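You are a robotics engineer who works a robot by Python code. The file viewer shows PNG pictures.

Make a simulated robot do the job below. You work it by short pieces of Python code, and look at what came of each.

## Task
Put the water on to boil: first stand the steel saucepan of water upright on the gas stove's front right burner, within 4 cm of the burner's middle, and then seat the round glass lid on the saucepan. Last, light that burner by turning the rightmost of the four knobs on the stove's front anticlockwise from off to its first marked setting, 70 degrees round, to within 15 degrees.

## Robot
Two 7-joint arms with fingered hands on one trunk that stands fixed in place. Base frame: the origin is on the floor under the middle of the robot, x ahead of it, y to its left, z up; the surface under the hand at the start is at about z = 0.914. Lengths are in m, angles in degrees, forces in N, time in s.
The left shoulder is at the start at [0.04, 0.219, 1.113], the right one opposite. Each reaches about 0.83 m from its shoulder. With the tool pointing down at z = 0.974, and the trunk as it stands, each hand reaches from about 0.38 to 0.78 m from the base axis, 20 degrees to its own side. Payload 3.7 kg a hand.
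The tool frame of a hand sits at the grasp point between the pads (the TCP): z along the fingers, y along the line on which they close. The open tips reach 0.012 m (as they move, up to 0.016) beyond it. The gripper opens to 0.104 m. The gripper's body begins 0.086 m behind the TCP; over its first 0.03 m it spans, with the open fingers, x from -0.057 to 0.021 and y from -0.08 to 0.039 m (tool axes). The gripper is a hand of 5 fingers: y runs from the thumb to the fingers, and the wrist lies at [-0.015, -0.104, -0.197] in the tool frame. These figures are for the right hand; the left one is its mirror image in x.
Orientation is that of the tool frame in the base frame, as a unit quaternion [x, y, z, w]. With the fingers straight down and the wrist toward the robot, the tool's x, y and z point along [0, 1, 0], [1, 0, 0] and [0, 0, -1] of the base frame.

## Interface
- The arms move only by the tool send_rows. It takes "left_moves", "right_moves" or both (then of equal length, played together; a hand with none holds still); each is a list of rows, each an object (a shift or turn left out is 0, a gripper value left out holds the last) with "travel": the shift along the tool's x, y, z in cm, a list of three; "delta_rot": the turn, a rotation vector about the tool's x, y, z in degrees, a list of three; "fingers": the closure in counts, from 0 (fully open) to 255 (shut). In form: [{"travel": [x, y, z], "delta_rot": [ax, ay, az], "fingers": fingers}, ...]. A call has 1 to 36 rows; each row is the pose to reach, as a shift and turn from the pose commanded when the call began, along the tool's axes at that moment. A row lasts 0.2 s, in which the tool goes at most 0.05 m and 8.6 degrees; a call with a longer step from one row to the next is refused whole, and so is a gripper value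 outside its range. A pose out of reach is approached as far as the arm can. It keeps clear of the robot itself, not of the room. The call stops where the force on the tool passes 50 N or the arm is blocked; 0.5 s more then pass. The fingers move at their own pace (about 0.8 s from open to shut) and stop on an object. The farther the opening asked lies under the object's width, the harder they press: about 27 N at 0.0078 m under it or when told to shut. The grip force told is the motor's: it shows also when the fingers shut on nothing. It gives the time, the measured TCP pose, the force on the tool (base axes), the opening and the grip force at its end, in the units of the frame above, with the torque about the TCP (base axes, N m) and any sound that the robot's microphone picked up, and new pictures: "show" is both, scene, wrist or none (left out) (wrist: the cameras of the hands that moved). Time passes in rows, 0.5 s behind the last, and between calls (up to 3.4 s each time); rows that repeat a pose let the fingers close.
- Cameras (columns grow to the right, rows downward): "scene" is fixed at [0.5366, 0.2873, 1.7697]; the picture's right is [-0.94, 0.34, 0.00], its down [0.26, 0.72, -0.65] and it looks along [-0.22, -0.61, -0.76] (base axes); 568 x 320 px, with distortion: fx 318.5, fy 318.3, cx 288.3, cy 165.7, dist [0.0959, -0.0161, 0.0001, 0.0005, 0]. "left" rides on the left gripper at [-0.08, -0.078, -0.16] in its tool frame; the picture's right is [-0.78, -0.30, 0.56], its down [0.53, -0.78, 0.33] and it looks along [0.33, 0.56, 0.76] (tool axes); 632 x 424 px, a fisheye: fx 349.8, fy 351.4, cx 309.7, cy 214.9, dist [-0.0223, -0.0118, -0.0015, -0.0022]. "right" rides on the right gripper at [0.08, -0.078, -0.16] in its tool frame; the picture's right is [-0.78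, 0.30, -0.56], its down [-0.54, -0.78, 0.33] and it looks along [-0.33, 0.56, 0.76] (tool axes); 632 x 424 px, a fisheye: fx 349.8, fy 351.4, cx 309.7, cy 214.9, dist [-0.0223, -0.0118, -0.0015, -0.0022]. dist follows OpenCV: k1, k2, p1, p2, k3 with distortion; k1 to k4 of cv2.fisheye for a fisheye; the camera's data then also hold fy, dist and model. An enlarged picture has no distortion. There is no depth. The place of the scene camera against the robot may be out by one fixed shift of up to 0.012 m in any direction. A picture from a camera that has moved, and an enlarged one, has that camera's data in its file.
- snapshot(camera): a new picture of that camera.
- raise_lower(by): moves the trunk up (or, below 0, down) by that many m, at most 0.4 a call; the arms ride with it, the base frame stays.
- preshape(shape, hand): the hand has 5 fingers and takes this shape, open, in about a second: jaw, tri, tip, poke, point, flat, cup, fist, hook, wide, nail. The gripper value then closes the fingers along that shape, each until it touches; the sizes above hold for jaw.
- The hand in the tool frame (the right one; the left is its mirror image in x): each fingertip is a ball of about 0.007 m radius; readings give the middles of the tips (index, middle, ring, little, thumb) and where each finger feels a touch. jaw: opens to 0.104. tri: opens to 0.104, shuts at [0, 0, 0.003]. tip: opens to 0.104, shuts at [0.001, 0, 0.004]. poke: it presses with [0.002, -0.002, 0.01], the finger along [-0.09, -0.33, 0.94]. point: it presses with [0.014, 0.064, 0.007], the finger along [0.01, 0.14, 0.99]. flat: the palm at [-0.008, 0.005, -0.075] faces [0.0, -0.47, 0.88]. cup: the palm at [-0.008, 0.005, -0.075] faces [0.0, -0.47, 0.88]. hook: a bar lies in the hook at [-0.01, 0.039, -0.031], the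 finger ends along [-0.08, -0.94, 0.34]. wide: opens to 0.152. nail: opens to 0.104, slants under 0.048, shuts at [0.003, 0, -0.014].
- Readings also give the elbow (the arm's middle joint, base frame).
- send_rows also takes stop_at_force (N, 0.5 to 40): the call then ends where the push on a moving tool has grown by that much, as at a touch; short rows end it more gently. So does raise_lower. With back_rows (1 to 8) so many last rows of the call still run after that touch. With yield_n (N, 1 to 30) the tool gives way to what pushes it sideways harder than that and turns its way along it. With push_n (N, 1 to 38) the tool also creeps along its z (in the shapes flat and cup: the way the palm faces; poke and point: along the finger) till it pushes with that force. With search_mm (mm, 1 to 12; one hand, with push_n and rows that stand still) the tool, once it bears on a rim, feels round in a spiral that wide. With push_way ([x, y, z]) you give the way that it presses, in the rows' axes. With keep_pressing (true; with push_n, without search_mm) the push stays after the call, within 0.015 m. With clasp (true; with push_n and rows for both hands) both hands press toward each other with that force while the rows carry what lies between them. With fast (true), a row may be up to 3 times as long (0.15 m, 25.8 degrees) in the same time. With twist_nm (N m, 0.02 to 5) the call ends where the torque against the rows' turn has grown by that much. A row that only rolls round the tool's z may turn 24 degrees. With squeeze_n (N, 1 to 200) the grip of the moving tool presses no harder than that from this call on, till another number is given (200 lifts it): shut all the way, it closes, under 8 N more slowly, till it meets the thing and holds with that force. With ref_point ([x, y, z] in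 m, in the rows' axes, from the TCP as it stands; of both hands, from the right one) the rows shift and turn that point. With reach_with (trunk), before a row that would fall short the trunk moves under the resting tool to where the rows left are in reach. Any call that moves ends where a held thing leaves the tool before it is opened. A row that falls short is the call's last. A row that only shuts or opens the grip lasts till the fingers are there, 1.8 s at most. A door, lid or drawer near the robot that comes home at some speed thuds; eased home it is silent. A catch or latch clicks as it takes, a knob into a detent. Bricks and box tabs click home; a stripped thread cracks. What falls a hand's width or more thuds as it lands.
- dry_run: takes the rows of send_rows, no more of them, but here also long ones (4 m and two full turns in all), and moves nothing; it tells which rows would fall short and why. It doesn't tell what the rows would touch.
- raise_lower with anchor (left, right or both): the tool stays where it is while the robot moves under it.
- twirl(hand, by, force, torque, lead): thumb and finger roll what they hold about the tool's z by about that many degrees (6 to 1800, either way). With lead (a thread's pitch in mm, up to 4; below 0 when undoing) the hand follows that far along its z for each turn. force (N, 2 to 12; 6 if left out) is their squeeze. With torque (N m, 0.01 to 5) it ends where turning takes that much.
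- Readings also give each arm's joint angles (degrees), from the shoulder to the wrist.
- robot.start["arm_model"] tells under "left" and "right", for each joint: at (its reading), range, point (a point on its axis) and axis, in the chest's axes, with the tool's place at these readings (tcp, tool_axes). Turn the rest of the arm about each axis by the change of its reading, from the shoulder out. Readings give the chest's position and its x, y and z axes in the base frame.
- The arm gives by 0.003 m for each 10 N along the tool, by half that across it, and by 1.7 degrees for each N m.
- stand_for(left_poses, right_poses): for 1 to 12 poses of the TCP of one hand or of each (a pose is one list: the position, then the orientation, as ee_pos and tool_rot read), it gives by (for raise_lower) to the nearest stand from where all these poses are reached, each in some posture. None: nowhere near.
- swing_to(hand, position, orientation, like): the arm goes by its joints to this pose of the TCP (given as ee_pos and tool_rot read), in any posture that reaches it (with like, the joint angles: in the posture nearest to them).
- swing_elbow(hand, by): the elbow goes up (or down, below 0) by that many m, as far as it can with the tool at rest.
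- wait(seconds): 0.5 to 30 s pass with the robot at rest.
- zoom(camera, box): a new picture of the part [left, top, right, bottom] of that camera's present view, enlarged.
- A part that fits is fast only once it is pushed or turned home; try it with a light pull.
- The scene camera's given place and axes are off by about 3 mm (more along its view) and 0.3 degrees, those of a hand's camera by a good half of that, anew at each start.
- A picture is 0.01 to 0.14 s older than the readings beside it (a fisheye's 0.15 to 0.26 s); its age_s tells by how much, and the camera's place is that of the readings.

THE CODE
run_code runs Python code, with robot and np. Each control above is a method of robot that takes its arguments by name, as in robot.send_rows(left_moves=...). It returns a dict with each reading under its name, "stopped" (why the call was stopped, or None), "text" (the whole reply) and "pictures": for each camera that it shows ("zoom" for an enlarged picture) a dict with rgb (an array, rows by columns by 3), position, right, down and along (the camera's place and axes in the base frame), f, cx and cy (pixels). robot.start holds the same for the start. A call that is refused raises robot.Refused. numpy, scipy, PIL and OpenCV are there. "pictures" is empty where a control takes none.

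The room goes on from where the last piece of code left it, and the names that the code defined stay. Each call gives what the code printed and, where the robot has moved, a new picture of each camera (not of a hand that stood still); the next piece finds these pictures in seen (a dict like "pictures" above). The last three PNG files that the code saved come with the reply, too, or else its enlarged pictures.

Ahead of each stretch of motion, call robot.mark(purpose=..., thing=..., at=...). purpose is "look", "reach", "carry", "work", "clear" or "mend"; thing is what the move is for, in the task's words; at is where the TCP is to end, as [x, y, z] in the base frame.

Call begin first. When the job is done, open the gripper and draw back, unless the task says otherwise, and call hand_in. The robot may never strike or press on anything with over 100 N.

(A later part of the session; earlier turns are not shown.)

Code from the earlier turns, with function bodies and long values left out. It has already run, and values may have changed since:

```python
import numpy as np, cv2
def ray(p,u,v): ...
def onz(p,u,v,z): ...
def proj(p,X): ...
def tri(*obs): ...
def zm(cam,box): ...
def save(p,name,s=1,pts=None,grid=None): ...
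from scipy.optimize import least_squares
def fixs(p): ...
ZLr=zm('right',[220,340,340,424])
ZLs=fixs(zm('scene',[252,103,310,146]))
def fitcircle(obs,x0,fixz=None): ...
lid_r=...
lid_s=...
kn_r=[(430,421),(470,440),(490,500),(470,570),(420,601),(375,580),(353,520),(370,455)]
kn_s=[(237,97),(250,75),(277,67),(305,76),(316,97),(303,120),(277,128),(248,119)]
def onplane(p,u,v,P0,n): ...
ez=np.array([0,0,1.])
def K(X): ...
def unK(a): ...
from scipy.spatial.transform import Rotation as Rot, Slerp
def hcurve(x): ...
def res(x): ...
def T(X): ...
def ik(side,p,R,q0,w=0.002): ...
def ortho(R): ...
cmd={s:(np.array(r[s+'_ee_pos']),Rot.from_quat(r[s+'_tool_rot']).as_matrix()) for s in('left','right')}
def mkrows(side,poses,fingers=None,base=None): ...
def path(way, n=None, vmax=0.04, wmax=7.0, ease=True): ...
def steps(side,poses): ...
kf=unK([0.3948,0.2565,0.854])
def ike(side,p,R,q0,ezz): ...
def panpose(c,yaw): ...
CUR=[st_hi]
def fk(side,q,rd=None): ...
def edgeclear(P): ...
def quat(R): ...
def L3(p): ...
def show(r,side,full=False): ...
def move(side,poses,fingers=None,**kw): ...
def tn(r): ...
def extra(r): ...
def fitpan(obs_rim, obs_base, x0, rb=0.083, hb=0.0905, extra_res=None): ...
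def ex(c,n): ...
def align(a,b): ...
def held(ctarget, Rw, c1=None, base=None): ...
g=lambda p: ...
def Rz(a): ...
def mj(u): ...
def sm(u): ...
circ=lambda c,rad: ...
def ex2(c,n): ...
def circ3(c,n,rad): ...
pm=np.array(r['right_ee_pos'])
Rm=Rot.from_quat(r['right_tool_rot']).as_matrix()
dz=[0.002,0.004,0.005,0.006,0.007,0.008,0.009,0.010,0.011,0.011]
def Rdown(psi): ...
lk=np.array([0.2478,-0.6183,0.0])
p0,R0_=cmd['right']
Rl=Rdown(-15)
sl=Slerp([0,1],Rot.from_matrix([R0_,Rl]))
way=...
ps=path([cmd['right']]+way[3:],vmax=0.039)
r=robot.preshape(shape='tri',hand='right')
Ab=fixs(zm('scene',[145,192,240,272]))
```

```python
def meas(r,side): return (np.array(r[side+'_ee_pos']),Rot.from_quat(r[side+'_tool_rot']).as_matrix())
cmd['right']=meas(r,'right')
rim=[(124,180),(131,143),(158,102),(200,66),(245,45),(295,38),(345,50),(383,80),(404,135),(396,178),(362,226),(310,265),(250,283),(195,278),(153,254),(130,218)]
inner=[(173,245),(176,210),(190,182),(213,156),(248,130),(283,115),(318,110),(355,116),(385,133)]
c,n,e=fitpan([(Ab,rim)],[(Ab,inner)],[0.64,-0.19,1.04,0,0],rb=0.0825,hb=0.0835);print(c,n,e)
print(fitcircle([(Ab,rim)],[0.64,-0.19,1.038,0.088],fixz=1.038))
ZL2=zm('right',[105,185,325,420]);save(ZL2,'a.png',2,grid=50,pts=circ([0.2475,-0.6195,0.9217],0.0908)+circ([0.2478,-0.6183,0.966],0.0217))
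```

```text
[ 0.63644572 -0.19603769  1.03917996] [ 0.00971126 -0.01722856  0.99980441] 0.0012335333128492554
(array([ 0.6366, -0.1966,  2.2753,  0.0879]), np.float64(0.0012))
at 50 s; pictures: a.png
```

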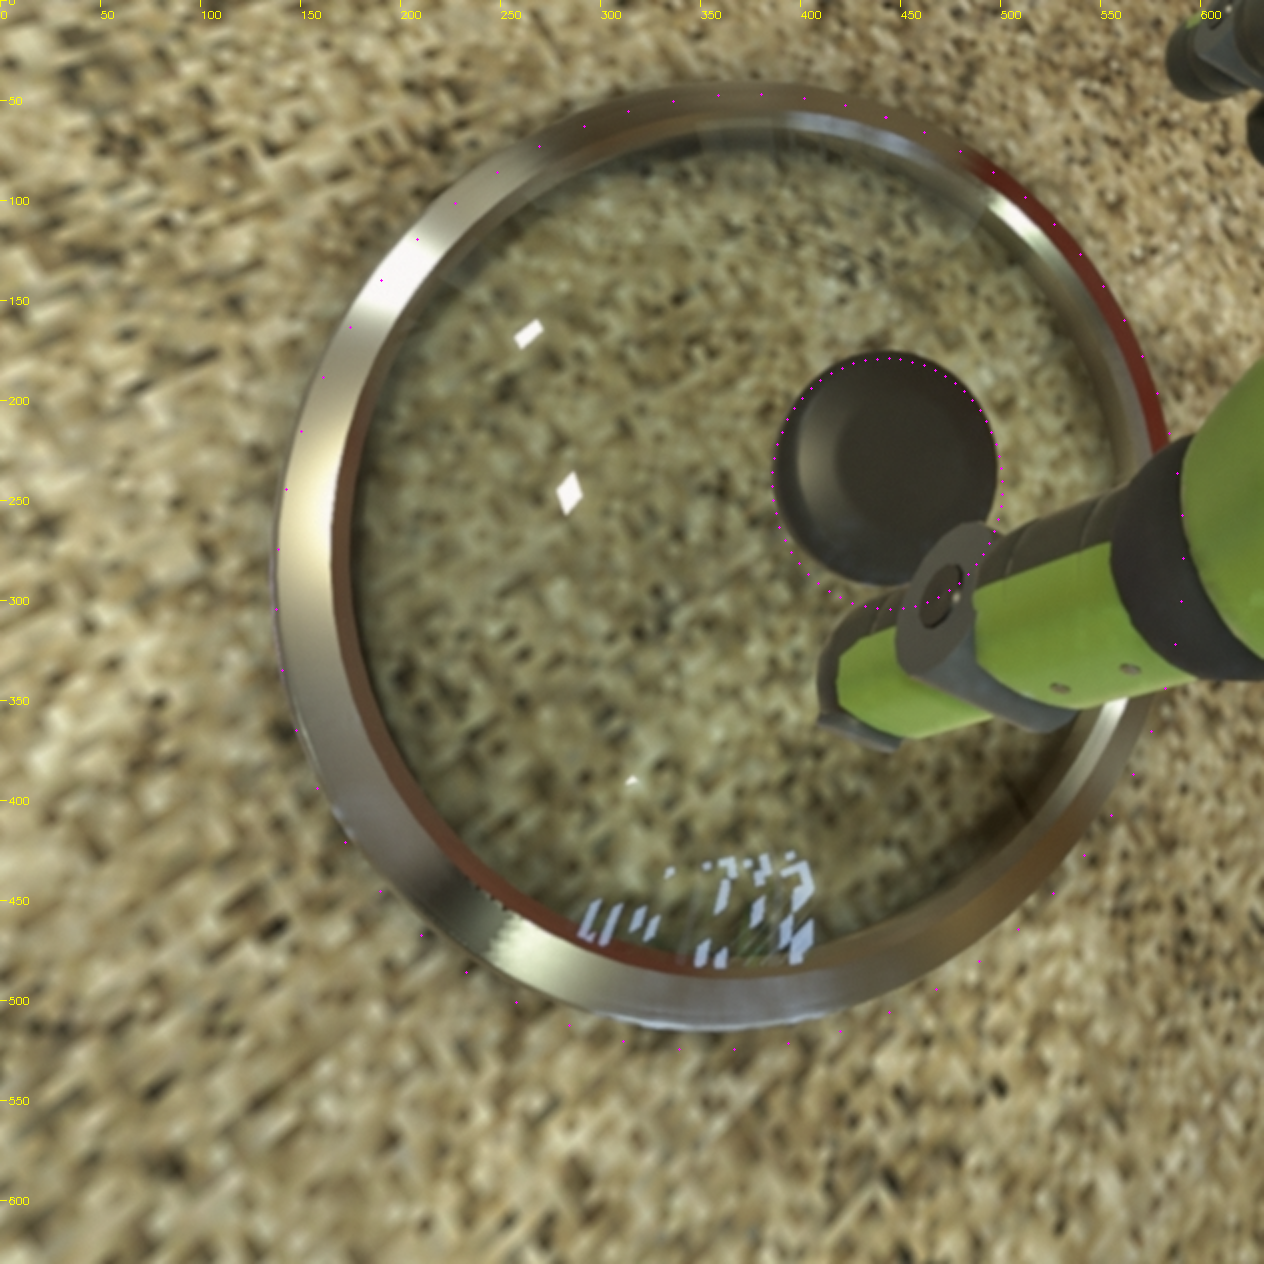

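```python
lid_2=[(135,280),(148,205),(180,145),(230,92),(300,52),(375,41),(440,54),(500,87),(550,140),(583,212),(572,362),(540,420),(490,470),(430,504),(360,516),(290,503),(220,466),(170,405),(143,340)]
kn_2=[(387,235),(395,203),(415,183),(445,175),(475,184),(494,206),(499,235),(437,292),(410,282),(393,262)]
print('lid',fitcircle([(ZL2,lid_2),(ZLr,lid_r),(ZLs,lid_s)],[0.25,-0.63,0.93,0.09]),fitcircle([(ZL2,lid_2),(ZLr,lid_r)],[0.25,-0.63,0.93,0.09]))
print('knob',fitcircle([(ZL2,kn_2),(ZLr,kn_r),(ZLs,kn_s)],[0.25,-0.63,0.96,0.02]),fitcircle([(ZL2,kn_2),(ZLr,kn_r)],[0.25,-0.63,0.96,0.02]))
kc=np.array([0.2485,-0.6168,0]);vd=(kc-ZLs['position']);vd[2]=0;vd/=np.linalg.norm(vd)
for nm,v,off in [('top far',67,0.017),('top centre',91,0),('cap near bottom',128,-0.018),('stem near base',143,-0.0115)]:
    print(nm,onplane(ZLs,277,v,kc+vd*off,vd)[2].round(4))
```

```text
lid (array([ 0.2488, -0.6175,  0.924 ,  0.0901]), np.float64(0.003)) (array([ 0.2491, -0.6173,  0.9251,  0.0898]), np.float64(0.0014))
knob (array([ 0.2488, -0.6173,  0.9674,  0.0214]), np.float64(0.0029)) (array([ 0.2487, -0.6157,  0.9711,  0.0208]), np.float64(0.0012))
top far 0.9729
top centre 0.9714
cap near bottom 0.9622
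stem near base 0.9462
at 50 s; pictures: none, as the robot has not moved
```

```python
lk=np.array([0.2488,-0.6168,0.0])
robot.mark(purpose='reach',thing='round glass lid',at=L3(lk+ez*0.964))
ps=path([cmd['right'],(lk+ez*0.964,Rl)],n=7)
r=move('right',ps,fingers=np.linspace(20,95,7));show(r,'right');print(r['right_fingertips']);extra(r)
A=fixs(zm('scene',[252,95,310,146]));save(A,'a.png',2)
```

```text
right t 51.5 stopped None pos [ 0.2484 -0.6177  0.9635] K [ 0.6124 -0.2611  0.9635] err mm [-0.4 -0.9 -0.5] deg [ 0.1  0.1 -0.4]
  F [-0.3, -0.5, 0.3] T [-0.05, 0.05, 0.0] gap 0.0602 grip 0.0 q [-23.3, 41.6, 68.2, 105.4, 60.7, -91.3, -18.2] elbowK [ 0.2847 -0.3431  1.    ]
[[0.0075, 0.0395, 0.004], [-0.0089, 0.0375, 0.0043], [-0.0252, -0.0067, -0.056], [-0.0359, -0.0085, -0.0624], [0.0, -0.036, 0.0028]]
["right joints allow a turn about the tool's z of: [80.0, -120.0]"]
at 51 s; pictures: scene, right, a.png
```

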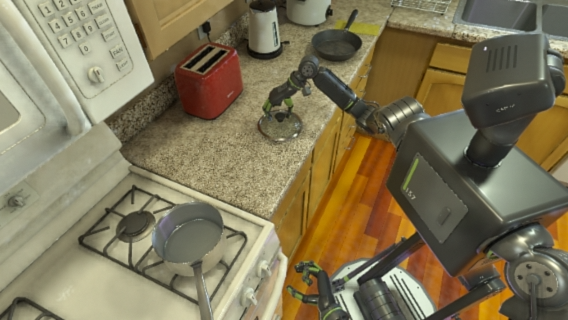

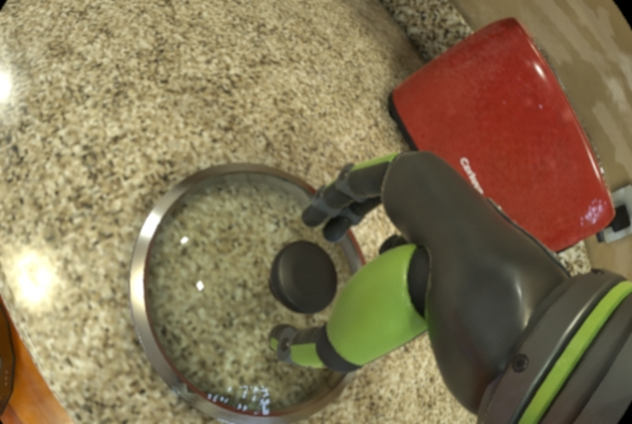

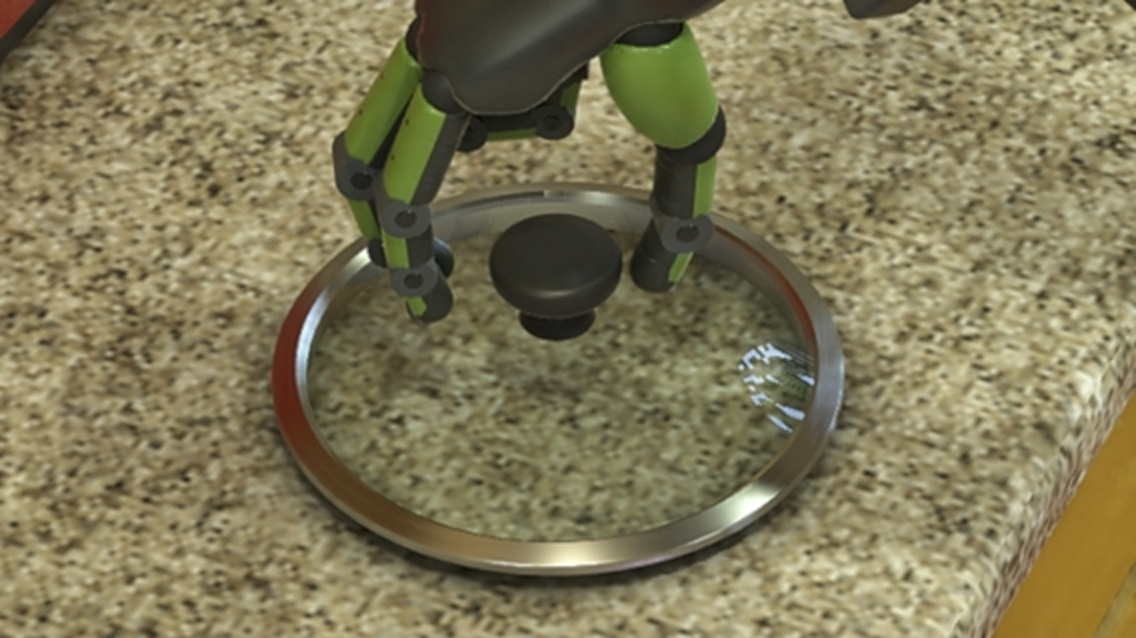

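```python
r=move('right',[cmd['right']]*4,fingers=[140,190,255,255],squeeze_n=20);show(r,'right');print(r['right_fingertips']);extra(r)
A=fixs(zm('scene',[252,95,310,146]));save(A,'a.png',2)
```

```text
right t 54.7 stopped None pos [ 0.2478 -0.6176  0.9625] K [ 0.6119 -0.2615  0.9625] err mm [-1.  -0.8 -1.5] deg [ 0.1  0.2 -0.4]
  F [0.2, 1.0, 0.0] T [0.03, 0.01, 0.0] gap 0.0306 grip 20.1 q [-23.2, 41.8, 68.1, 105.4, 60.6, -91.3, -18.0] elbowK [ 0.2869 -0.346   1.0023]
[[0.0081, 0.0221, 0.0034], [-0.0094, 0.02, 0.0029], [-0.0245, -0.0051, -0.0648], [-0.0367, -0.0053, -0.0698], [-0.0004, -0.0225, 0.0022]]
['left_mean force: [-0.18, 0.02, 0.01]', 'right_mean force: [-0.15, 0.01, -0.02]', 'right_touch: [[0.007, 0.02, -0.0011], [-0.0075, 0.0167, -0.0014], -, -, [0.0003, -0.0186, -0.0001]]', "right joints allow a turn about the tool's z of: [80.0, -120.0]"]
at 55 s; pictures: scene, right, a.png
```

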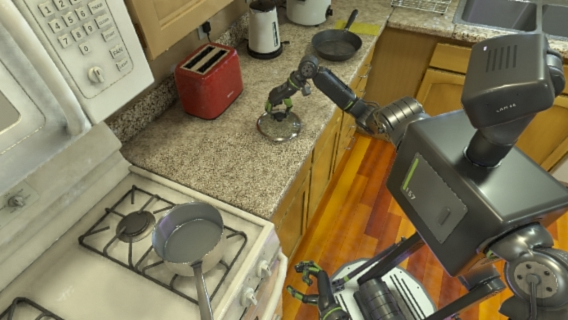

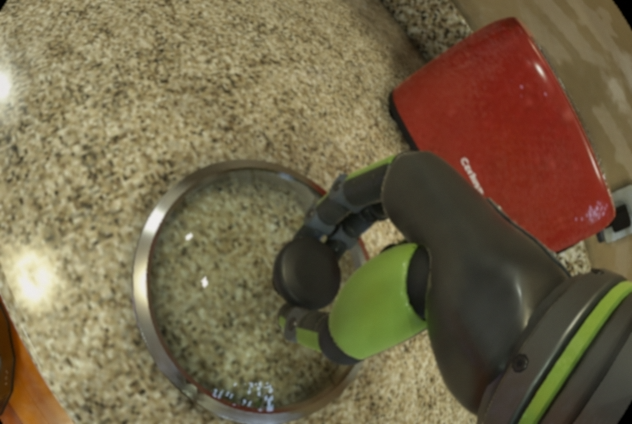

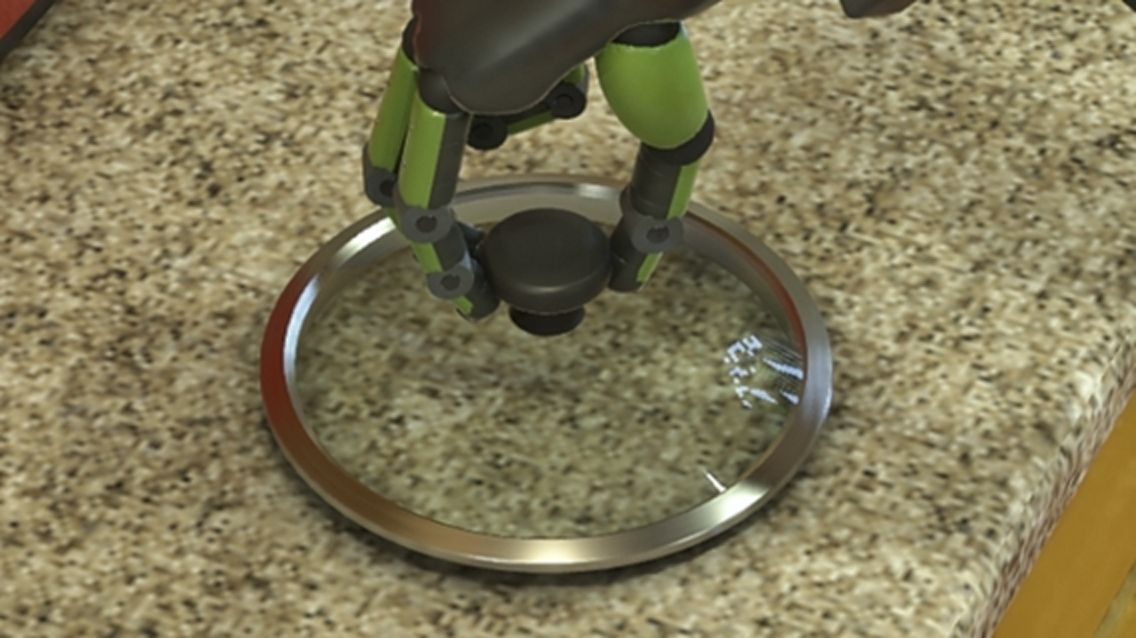

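```python
pL0,RL0=meas(r,'right');RLg=seen['right']
panc=np.array([0.6365,-0.1964,0.0]);Rp=Rdown(5)
p0=cmd['right'][0]
sl=Slerp([0,1],Rot.from_matrix([Rl,Rp]))
way=[(p0+ez*0.012,Rl),(p0+np.array([0.005,0.008,0.06]),Rl),(np.array([0.36,-0.49,1.105]),sl(0.3).as_matrix()),(np.array([0.54,-0.30,1.125]),sl(0.8).as_matrix()),(panc+ez*1.108,Rp)]
ps=[(p0+ez*0.002,Rl),(p0+ez*0.006,Rl),(p0+ez*0.012,Rl)]+path(way,vmax=0.036)
print(len(ps),steps('right',ps));d=robot.dry_run(right_moves=mkrows('right',ps))['text'];print(d)
assert d.startswith('every row')
robot.mark(purpose='carry',thing='round glass lid',at=L3(panc+ez*1.079))
r=move('right',ps);show(r,'right');print(r['right_fingertips']);extra(r)
Ab=fixs(zm('scene',[135,175,240,285]));save(Ab,'a.png',2,grid=50)
ZL3=zm('right',[105,130,385,424]);save(ZL3,'b.png',2,grid=50,pts=circ(panc+ez*1.038,0.0884))
```

```text
26 (np.float64(0.04047574702879564), np.float64(1.3435582386550546))
every row is in reach
right fingertips at the last pose, as now bent (base frame): [[0.657, -0.186, 1.103], [0.657, -0.203, 1.103], [0.634, -0.221, 1.171], [0.634, -0.233, 1.176], [0.614, -0.198, 1.104]]
right t 61.1 stopped None pos [ 0.6359 -0.1968  1.1067] K [0.5888 0.3105 1.1067] err mm [-0.6 -0.4 -1.3] deg [ 0.3  0.2 -0.1]
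  F [-0.6, -0.3, -2.2] T [0.01, 0.03, 0.02] gap 0.0279 grip 19.7 q [-62.1, 146.0, 61.1, 78.2, 91.9, -53.2, 40.8] elbowK [ 0.4745 -0.0685  1.3338]
[[0.0081, 0.0221, 0.0034], [-0.0092, 0.0167, 0.0029], [-0.0246, -0.0047, -0.0661], [-0.0367, -0.0053, -0.0698], [0.0007, -0.0196, 0.002]]
['right_touch: [[0.0072, 0.0218, 0.0008], [-0.0091, 0.016, 0.001], -, -, [0.0007, -0.0158, -0.0011]]', "right joints allow a turn about the tool's z of: [10.0, -40.0]"]
at 61 s; pictures: scene, right, a.png, b.png
```

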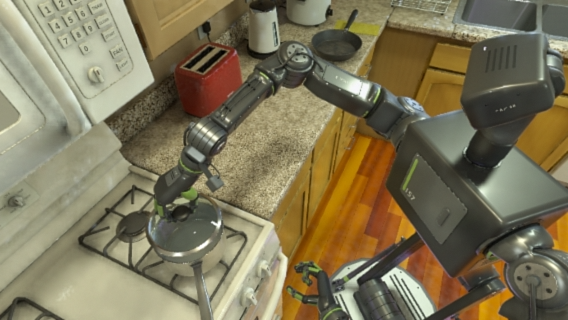

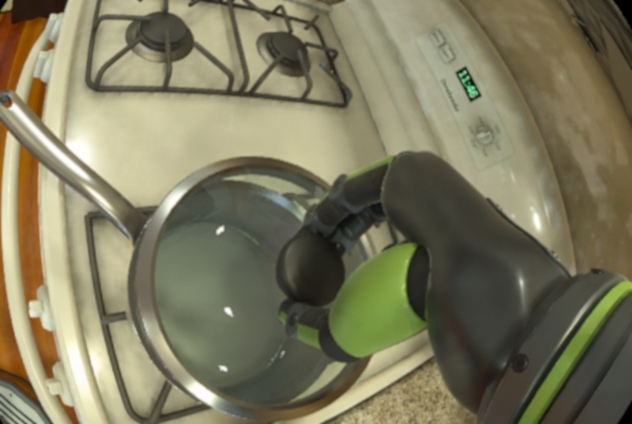

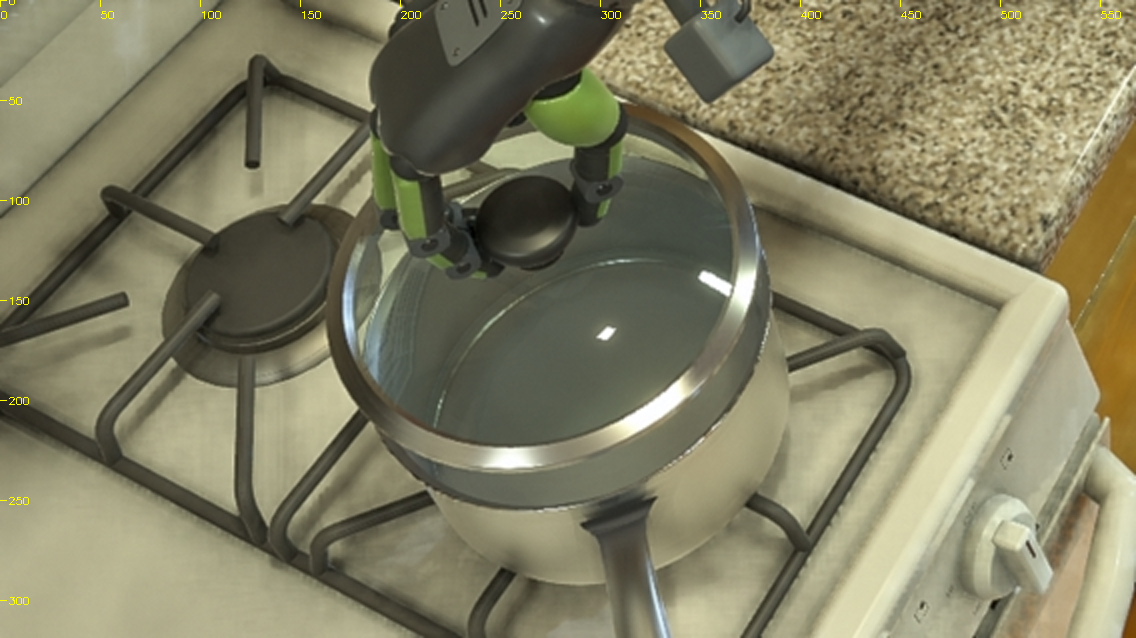

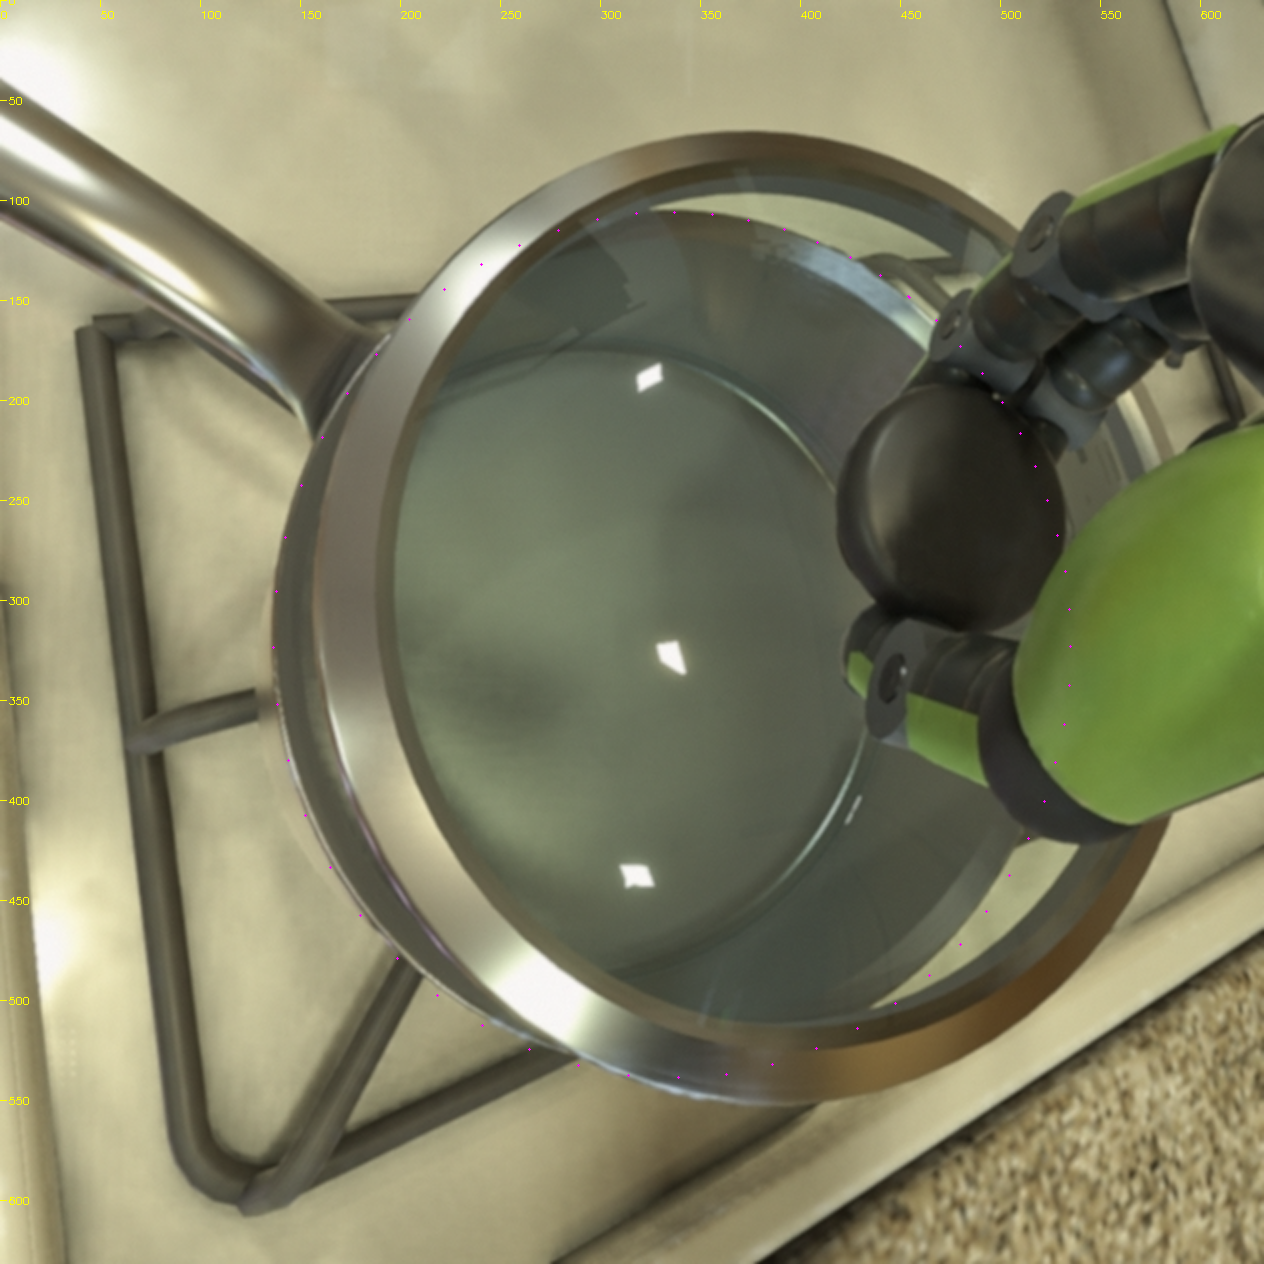

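```python
lid_3=[(156,290),(162,235),(185,178),(225,128),(290,84),(370,65),(440,79),(505,120),(584,410),(555,468),(500,520),(440,548),(390,553),(330,542),(280,518),(220,472),(175,400),(160,345)]
lid_3s=[(163,160),(170,125),(186,98),(315,50),(350,66),(372,95),(381,135),(372,168),(345,201),(305,226),(255,236),(210,224),(178,199)]
def fitring(obs,x0,rad=None):
    def res(x):
        n=Rot.from_rotvec([x[3],x[4],0]).apply(ez)
        return [np.linalg.norm(onplane(p,u,v,x[:3],n)-x[:3])-(rad or x[5]) for p,uv in obs for u,v in uv]
    s=least_squares(res,x0);return s.x[:3].round(4),Rot.from_rotvec([s.x[3],s.x[4],0]).apply(ez).round(4),round(s.x[5],4),np.abs(s.fun).max().round(4)
print('lid hand',fitring([(ZL3,lid_3)],[0.636,-0.196,1.068,0,0,0.09],0.0898))
print('lid both',fitring([(ZL3,lid_3),(Ab,lid_3s)],[0.636,-0.196,1.068,0,0,0.09]))
print('lid scene',fitring([(Ab,lid_3s)],[0.636,-0.196,1.068,0,0,0.09],0.0898))
print('lid at rest, hand',fitring([(ZL2,lid_2)],[0.25,-0.62,0.925,0,0,0.09],0.0898))
pan_3=[(136,320),(141,270),(160,218),(193,168),(330,105),(380,110),(430,129),(465,157),(510,422),(480,462),(440,500),(240,507),(200,478),(165,432),(144,378)]
print('pan hand',fitcircle([(ZL3,pan_3)],[0.64,-0.19,1.038,0.088],fixz=1.038),fitring([(ZL3,pan_3)],[0.636,-0.196,1.038,0,0,0.09],0.088))
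Ab_rest=None
print(r['right_ee_pos'])
```

```text
lid hand (array([ 0.6405, -0.1979,  1.0749]), array([0.0067, 0.0484, 0.9988]), np.float64(0.09), np.float64(0.0009))
lid both (array([ 0.6361, -0.1964,  1.0791]), array([-0.0535,  0.0771,  0.9956]), np.float64(0.0874), np.float64(0.0031))
lid scene (array([ 0.6359, -0.2034,  1.0702]), array([-0.0637,  0.0693,  0.9956]), np.float64(0.09), np.float64(0.0013))
lid at rest, hand (array([ 0.2499, -0.6171,  0.9246]), array([0.0235, 0.0039, 0.9997]), np.float64(0.09), np.float64(0.0006))
pan hand (array([ 0.6373, -0.1952,  1.0374,  0.0879]), np.float64(0.0009)) (array([ 0.6373, -0.1954,  1.0367]), array([-0.0198,  0.0126,  0.9997]), np.float64(0.09), np.float64(0.0007))
[0.6359, -0.1968, 1.1067]
at 61 s; pictures: none, as the robot has not moved
```

```python
nn=np.array([-0.015,0.055,1]);Ra=align(nn/np.linalg.norm(nn),ez)
p0,R0_=cmd['right'];R1_=Ra@R0_
xy=np.array([0.6365,-0.1957,0])
ps=path([cmd['right'],(xy+ez*1.092,R1_)],n=4,ease=False)+[(xy+ez*z,R1_) for z in np.arange(1.089,1.066,-0.0025)]
d=robot.dry_run(right_moves=mkrows('right',ps))['text'];print(d)
assert d.startswith('every row')
r=move('right',ps,stop_at_force=2.5);show(r,'right');print(r['right_fingertips']);extra(r)
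Ab=fixs(zm('scene',[135,175,240,285]));save(Ab,'a.png',2,grid=50,pts=circ(panc+ez*1.041,0.0898))
ZL4=zm('right',[105,130,385,424]);save(ZL4,'b.png',2,grid=50,pts=circ([0.6373,-0.1952,1.041],0.0898))
```

```text
every row is in reach
right fingertips at the last pose, as now bent (base frame): [[0.657, -0.185, 1.062], [0.654, -0.203, 1.061], [0.635, -0.224, 1.129], [0.635, -0.237, 1.132], [0.616, -0.196, 1.063]]
STOP stopped in row 14 (right hand): the force on the tool changed by as much as was asked; the commanded pose now lies on the row's line, as far along as the tool got
right t 64.3 stopped stopped in row 14 (right hand): the force on the tool changed by as much as was asked; the commanded pose now lies on the row's line, as far along as the tool got pos [ 0.6366 -0.1948  1.0722] K [0.5879 0.3124 1.0722] err mm [0. 0. 0.] deg [0. 0. 0.]
  F [0.4, 1.2, -1.5] T [-0.09, 0.06, 0.0] gap 0.0279 grip 20.0 q [-65.6, 145.1, 60.3, 78.6, 91.7, -48.8, 42.0] elbowK [ 0.4767 -0.0691  1.3124]
[[0.0086, 0.0211, 0.0029], [-0.0089, 0.0165, 0.0021], [-0.0246, -0.0047, -0.0661], [-0.0367, -0.0053, -0.0698], [0.0002, -0.0194, 0.0019]]
['right_touch: [[0.0072, 0.0219, 0.001], [-0.0094, 0.0166, 0.0036], -, -, [-0.0003, -0.017, -0.0026]]', "right joints allow a turn about the tool's z of: [10.0, -30.0]", "stopped in row 14 (right hand): the force on the tool changed by as much as was asked; the commanded pose now lies on the row's line, as far along as the tool got"]
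at 64 s; pictures: scene, right, a.png, b.png
```

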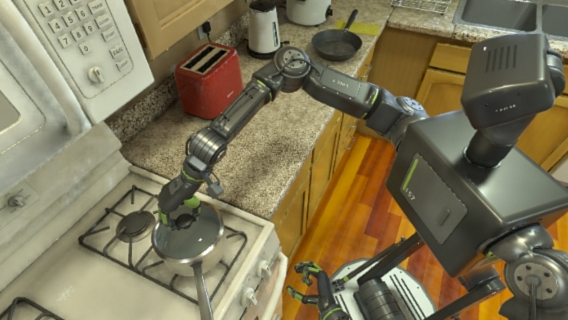

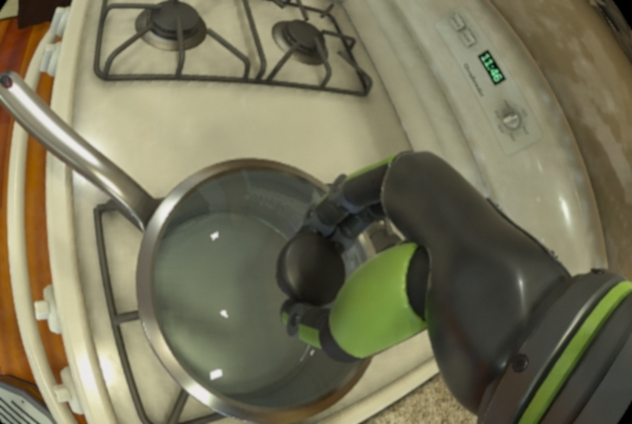

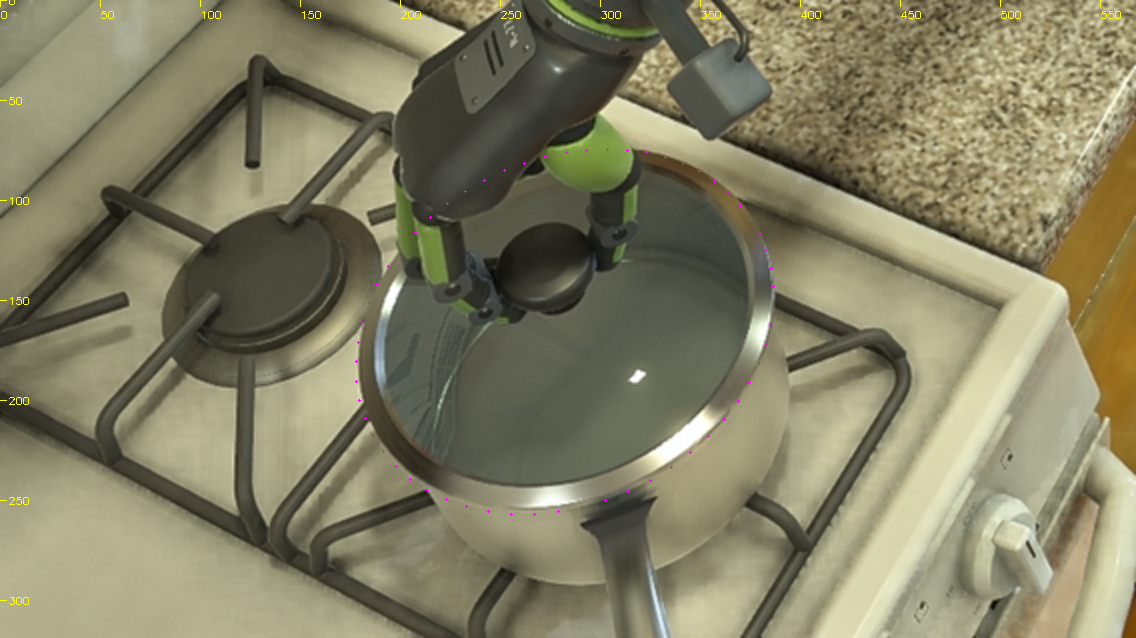

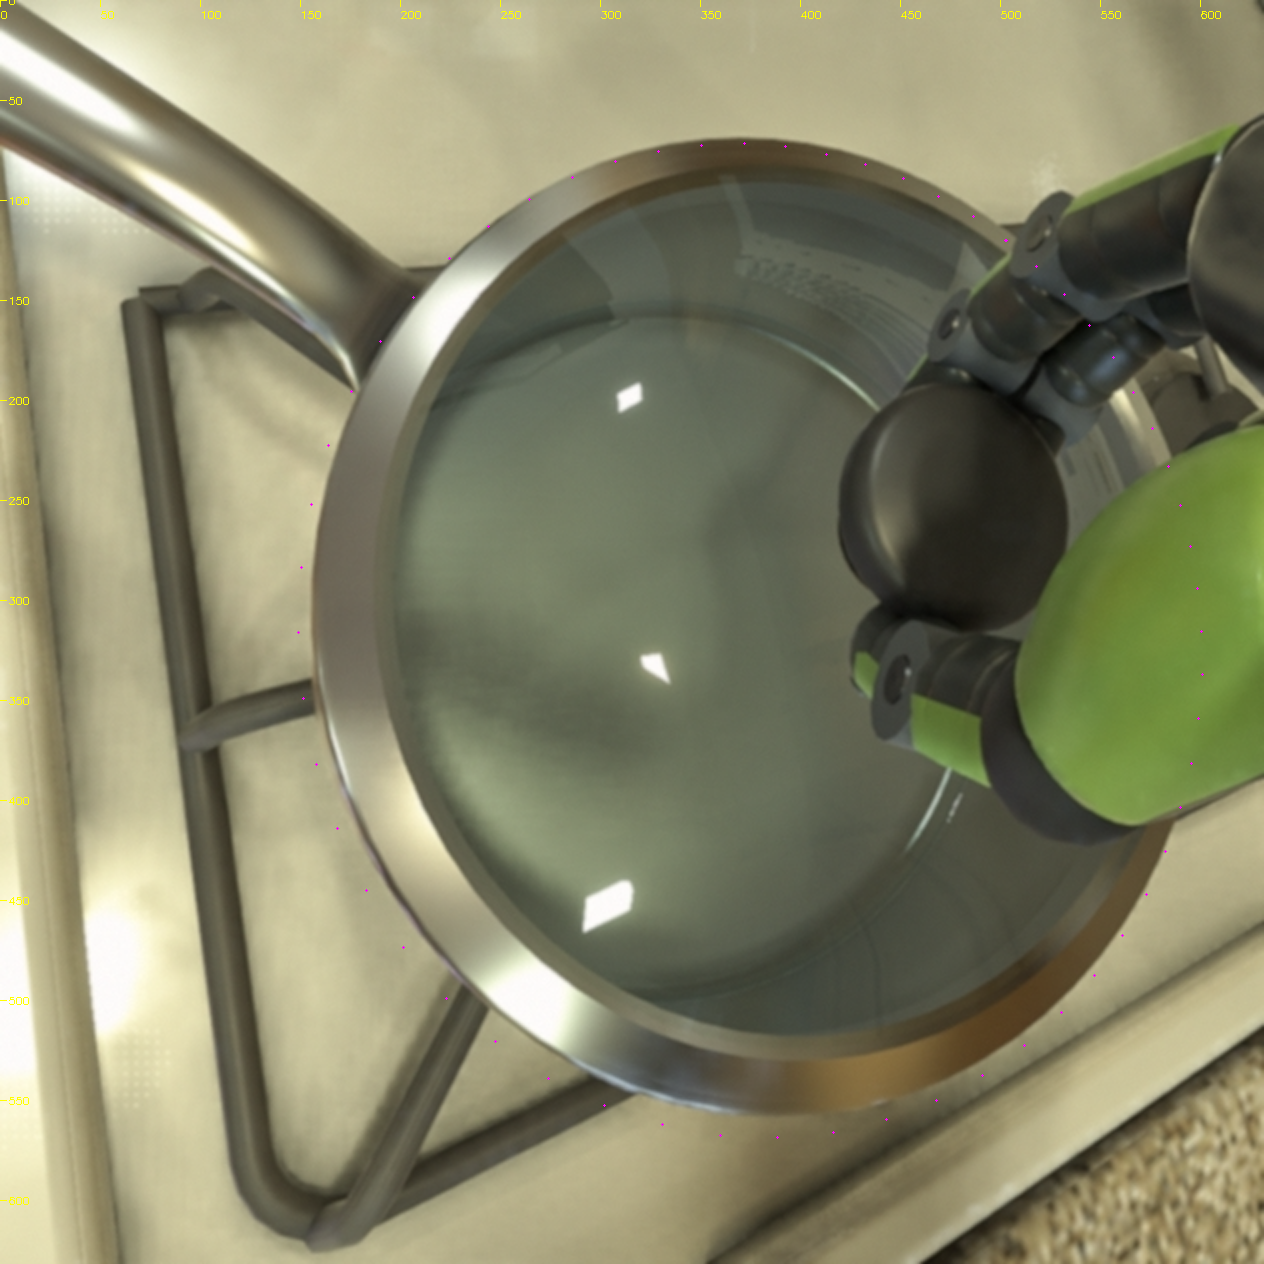

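```python
lid_4=[(156,300),(162,242),(186,182),(226,131),(290,87),(370,69),(440,82),(503,120),(586,411),(557,470),(500,525),(440,553),(390,558),(330,548),(280,524),(220,477),(175,405),(160,350)]
lid_4s=[(180,180),(186,150),(200,125),(320,75),(352,86),(377,112),(387,150),(378,185),(352,217),(315,241),(268,253),(225,243),(192,216)]
print('lid hand',fitring([(ZL4,lid_4)],[0.636,-0.196,1.04,0,0,0.09],0.0898),fitring([(ZL4,lid_4)],[0.636,-0.196,1.04,0,0,0.09],0.088))
print('lid both',fitring([(ZL4,lid_4),(Ab,lid_4s)],[0.636,-0.196,1.04,0,0,0.09]))
print('lid scene',fitring([(Ab,lid_4s)],[0.636,-0.196,1.04,0,0,0.09],0.088))
print('level fit',fitcircle([(ZL4,lid_4),(Ab,lid_4s)],[0.636,-0.196,1.04,0.09]))
print('knob',tri((ZL4,479,252),(Ab,273,131)))
Ac=fixs(zm('scene',[155,225,225,275]));save(Ac,'a.png',2)
```

```text
lid hand (array([ 0.6403, -0.1955,  1.0399]), array([0.0177, 0.0018, 0.9998]), np.float64(0.09), np.float64(0.0007)) (array([ 0.6386, -0.1942,  1.0439]), array([0.0177, 0.0018, 0.9998]), np.float64(0.09), np.float64(0.0007))
lid both (array([ 0.6349, -0.1933,  1.0475]), array([-0.0299,  0.0208,  0.9993]), np.float64(0.0861), np.float64(0.003))
lid scene (array([ 0.634 , -0.1968,  1.0433]), array([-0.0319,  0.0045,  0.9995]), np.float64(0.09), np.float64(0.0011))
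level fit (array([ 0.6356, -0.1936,  1.0471,  0.0868]), np.float64(0.0034))
knob (array([ 0.6327, -0.1897,  1.0966]), [0.0003, 0.0003])
at 64 s; pictures: a.png
```

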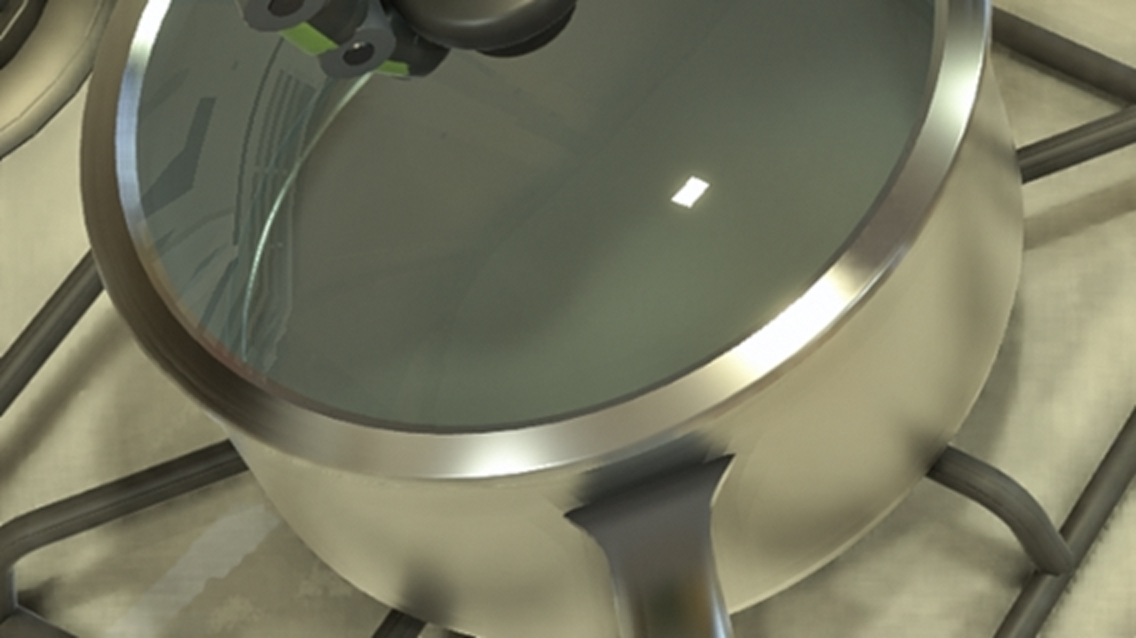

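```python
p0,R0_=cmd['right']
away=np.array([0.45,-0.36,1.15])
robot.mark(purpose='clear',thing='round glass lid',at=L3(away))
r=move('right',[(p0,R0_)]*4,fingers=[178,160,125,80]);show(r,'right');print(r['right_fingertips']);extra(r)
Ab=fixs(zm('scene',[135,175,240,285]));save(Ab,'a.png',2,grid=50,pts=circ(panc+ez*1.041,0.0884))
way=[(p0,R0_),(p0+ez*0.055,R0_),(away,Rdown(-10))]
ps=path(way,vmax=0.036);print(len(ps),steps('right',ps));print(robot.dry_run(right_moves=mkrows('right',ps))['text'])
```

```text
right t 66.5 stopped None pos [ 0.6358 -0.1972  1.0718] K [0.589  0.3101 1.0718] err mm [-0.8 -2.4 -0.4] deg [-0.2  0.2 -0.2]
  F [0.5, 0.3, 0.5] T [0.01, -0.02, -0.01] gap 0.0701 grip 0.0 q [-65.6, 144.9, 60.2, 78.7, 91.7, -48.6, 42.0] elbowK [ 0.4772 -0.0687  1.3165]
[[0.0084, 0.0423, 0.0043], [-0.0081, 0.0423, 0.004], [-0.0252, -0.0069, -0.0547], [-0.0373, -0.0079, -0.063], [0.0004, -0.0438, 0.0034]]
['left_mean force: [0.09, 0.02, 0.04]', 'right_mean force: [0.01, -0.05, 0.05]', "right joints allow a turn about the tool's z of: [10.0, -30.0]"]
12 (np.float64(0.04799731301537547), np.float64(1.9835356228429708))
every row is in reach
right fingertips at the last pose, as now bent (base frame): [[0.494, -0.36, 1.144], [0.491, -0.377, 1.144], [0.439, -0.385, 1.203], [0.436, -0.397, 1.21], [0.406, -0.354, 1.145]]
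at 67 s; pictures: scene, right, a.png
```

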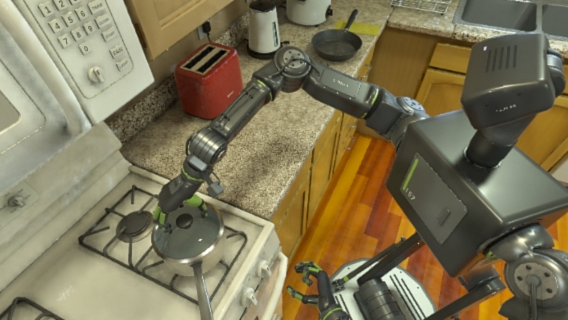

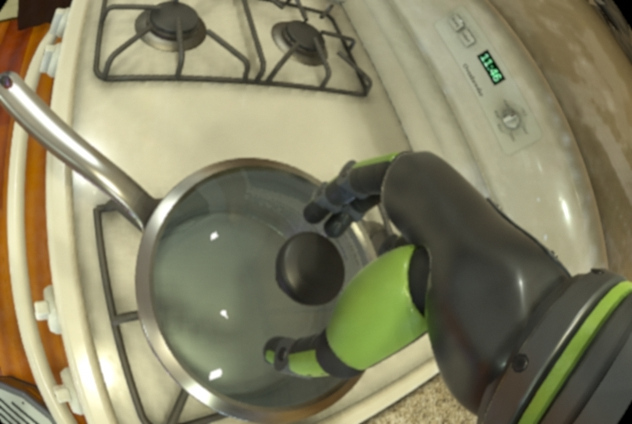

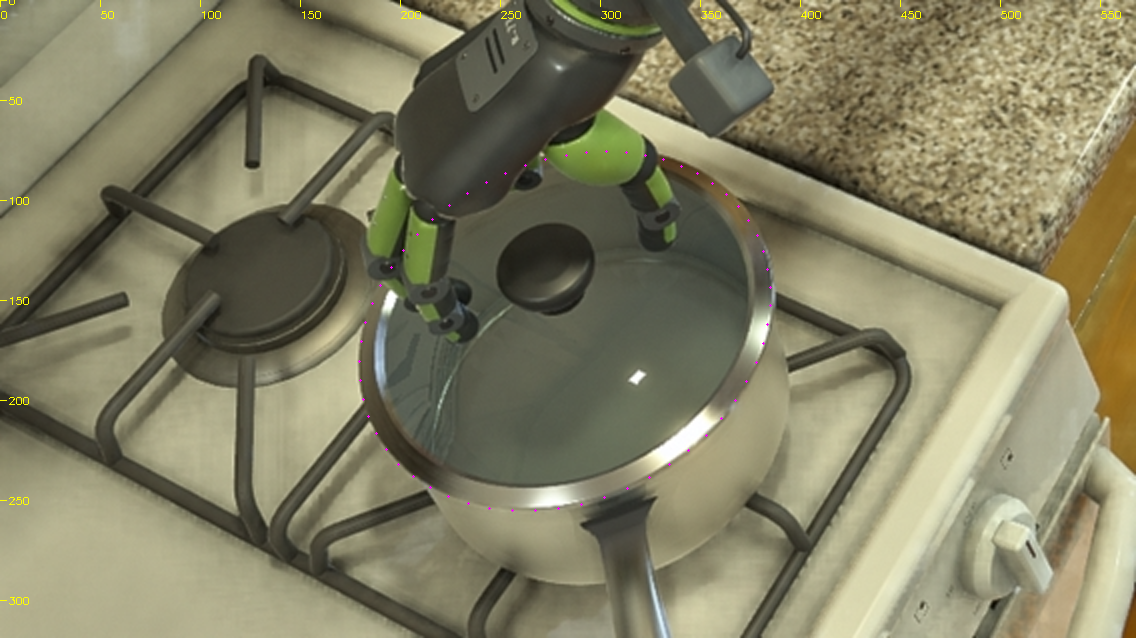

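```python
away=np.array([0.40,-0.37,1.15])
robot.mark(purpose='clear',thing='round glass lid',at=L3(away))
way=[(p0,R0_),(p0+ez*0.055,R0_),(away,Rdown(-5))]
ps=path(way,vmax=0.033);d=robot.dry_run(right_moves=mkrows('right',ps))['text'];print(len(ps),steps('right',ps),d)
assert d.startswith('every row')
r=move('right',ps,fingers=np.linspace(80,0,len(ps)));show(r,'right');show(r,'left')
ZK3=zm('left',[335,250,455,360])
kpts=[unK(k) for k in [(0.4006,0.2627,0.8759),(0.4003,0.2504,0.876),(0.3893,0.2508,0.8334),(0.3888,0.2621,0.832),(0.4149,0.2627,0.8734),(0.4153,0.2507,0.8728),(0.4301,0.2566,0.8791),(0.4254,0.2892,0.8581),(0.4287,0.2186,0.8727)]]
save(ZK3,'a.png',2,grid=50,pts=kpts+[kf])
Ab=fixs(zm('scene',[135,175,240,285]));save(Ab,'b.png',2)
```

```text
14 (np.float64(0.0488434605942843), np.float64(1.1293048432313602)) every row is in reach
right fingertips at the last pose, as now bent (base frame): [[0.443, -0.366, 1.144], [0.442, -0.383, 1.144], [0.391, -0.396, 1.203], [0.389, -0.408, 1.21], [0.356, -0.368, 1.145]]
right t 69.8 stopped None pos [ 0.399  -0.3725  1.1481] K [0.5455 0.0187 1.1481] err mm [-1.  -2.5 -1.9] deg [-0.1  0.4 -0.4]
  F [0.1, -0.2, 0.0] T [0.01, -0.01, -0.02] gap 0.0961 grip 0.0 q [-29.3, 93.6, 56.1, 123.1, 83.5, -82.0, 40.8] elbowK [ 0.4267 -0.3287  1.2413]
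left t 69.8 stopped None pos [ 0.4024 -0.0381  0.877 ] K [0.3115 0.2576 0.877 ] err mm [-0.1  1.6  1. ] deg [ 0.1 -0.1 -0. ]
  F [0.9, 0.6, 0.5] T [0.01, -0.01, -0.03] gap 0.0428 grip 0.1 q [31.1, 39.4, -67.1, 103.8, -57.9, 24.5, 16.6] elbowK [-0.159   0.4142  0.9956]
at 71 s; pictures: scene, right, a.png, b.png
```

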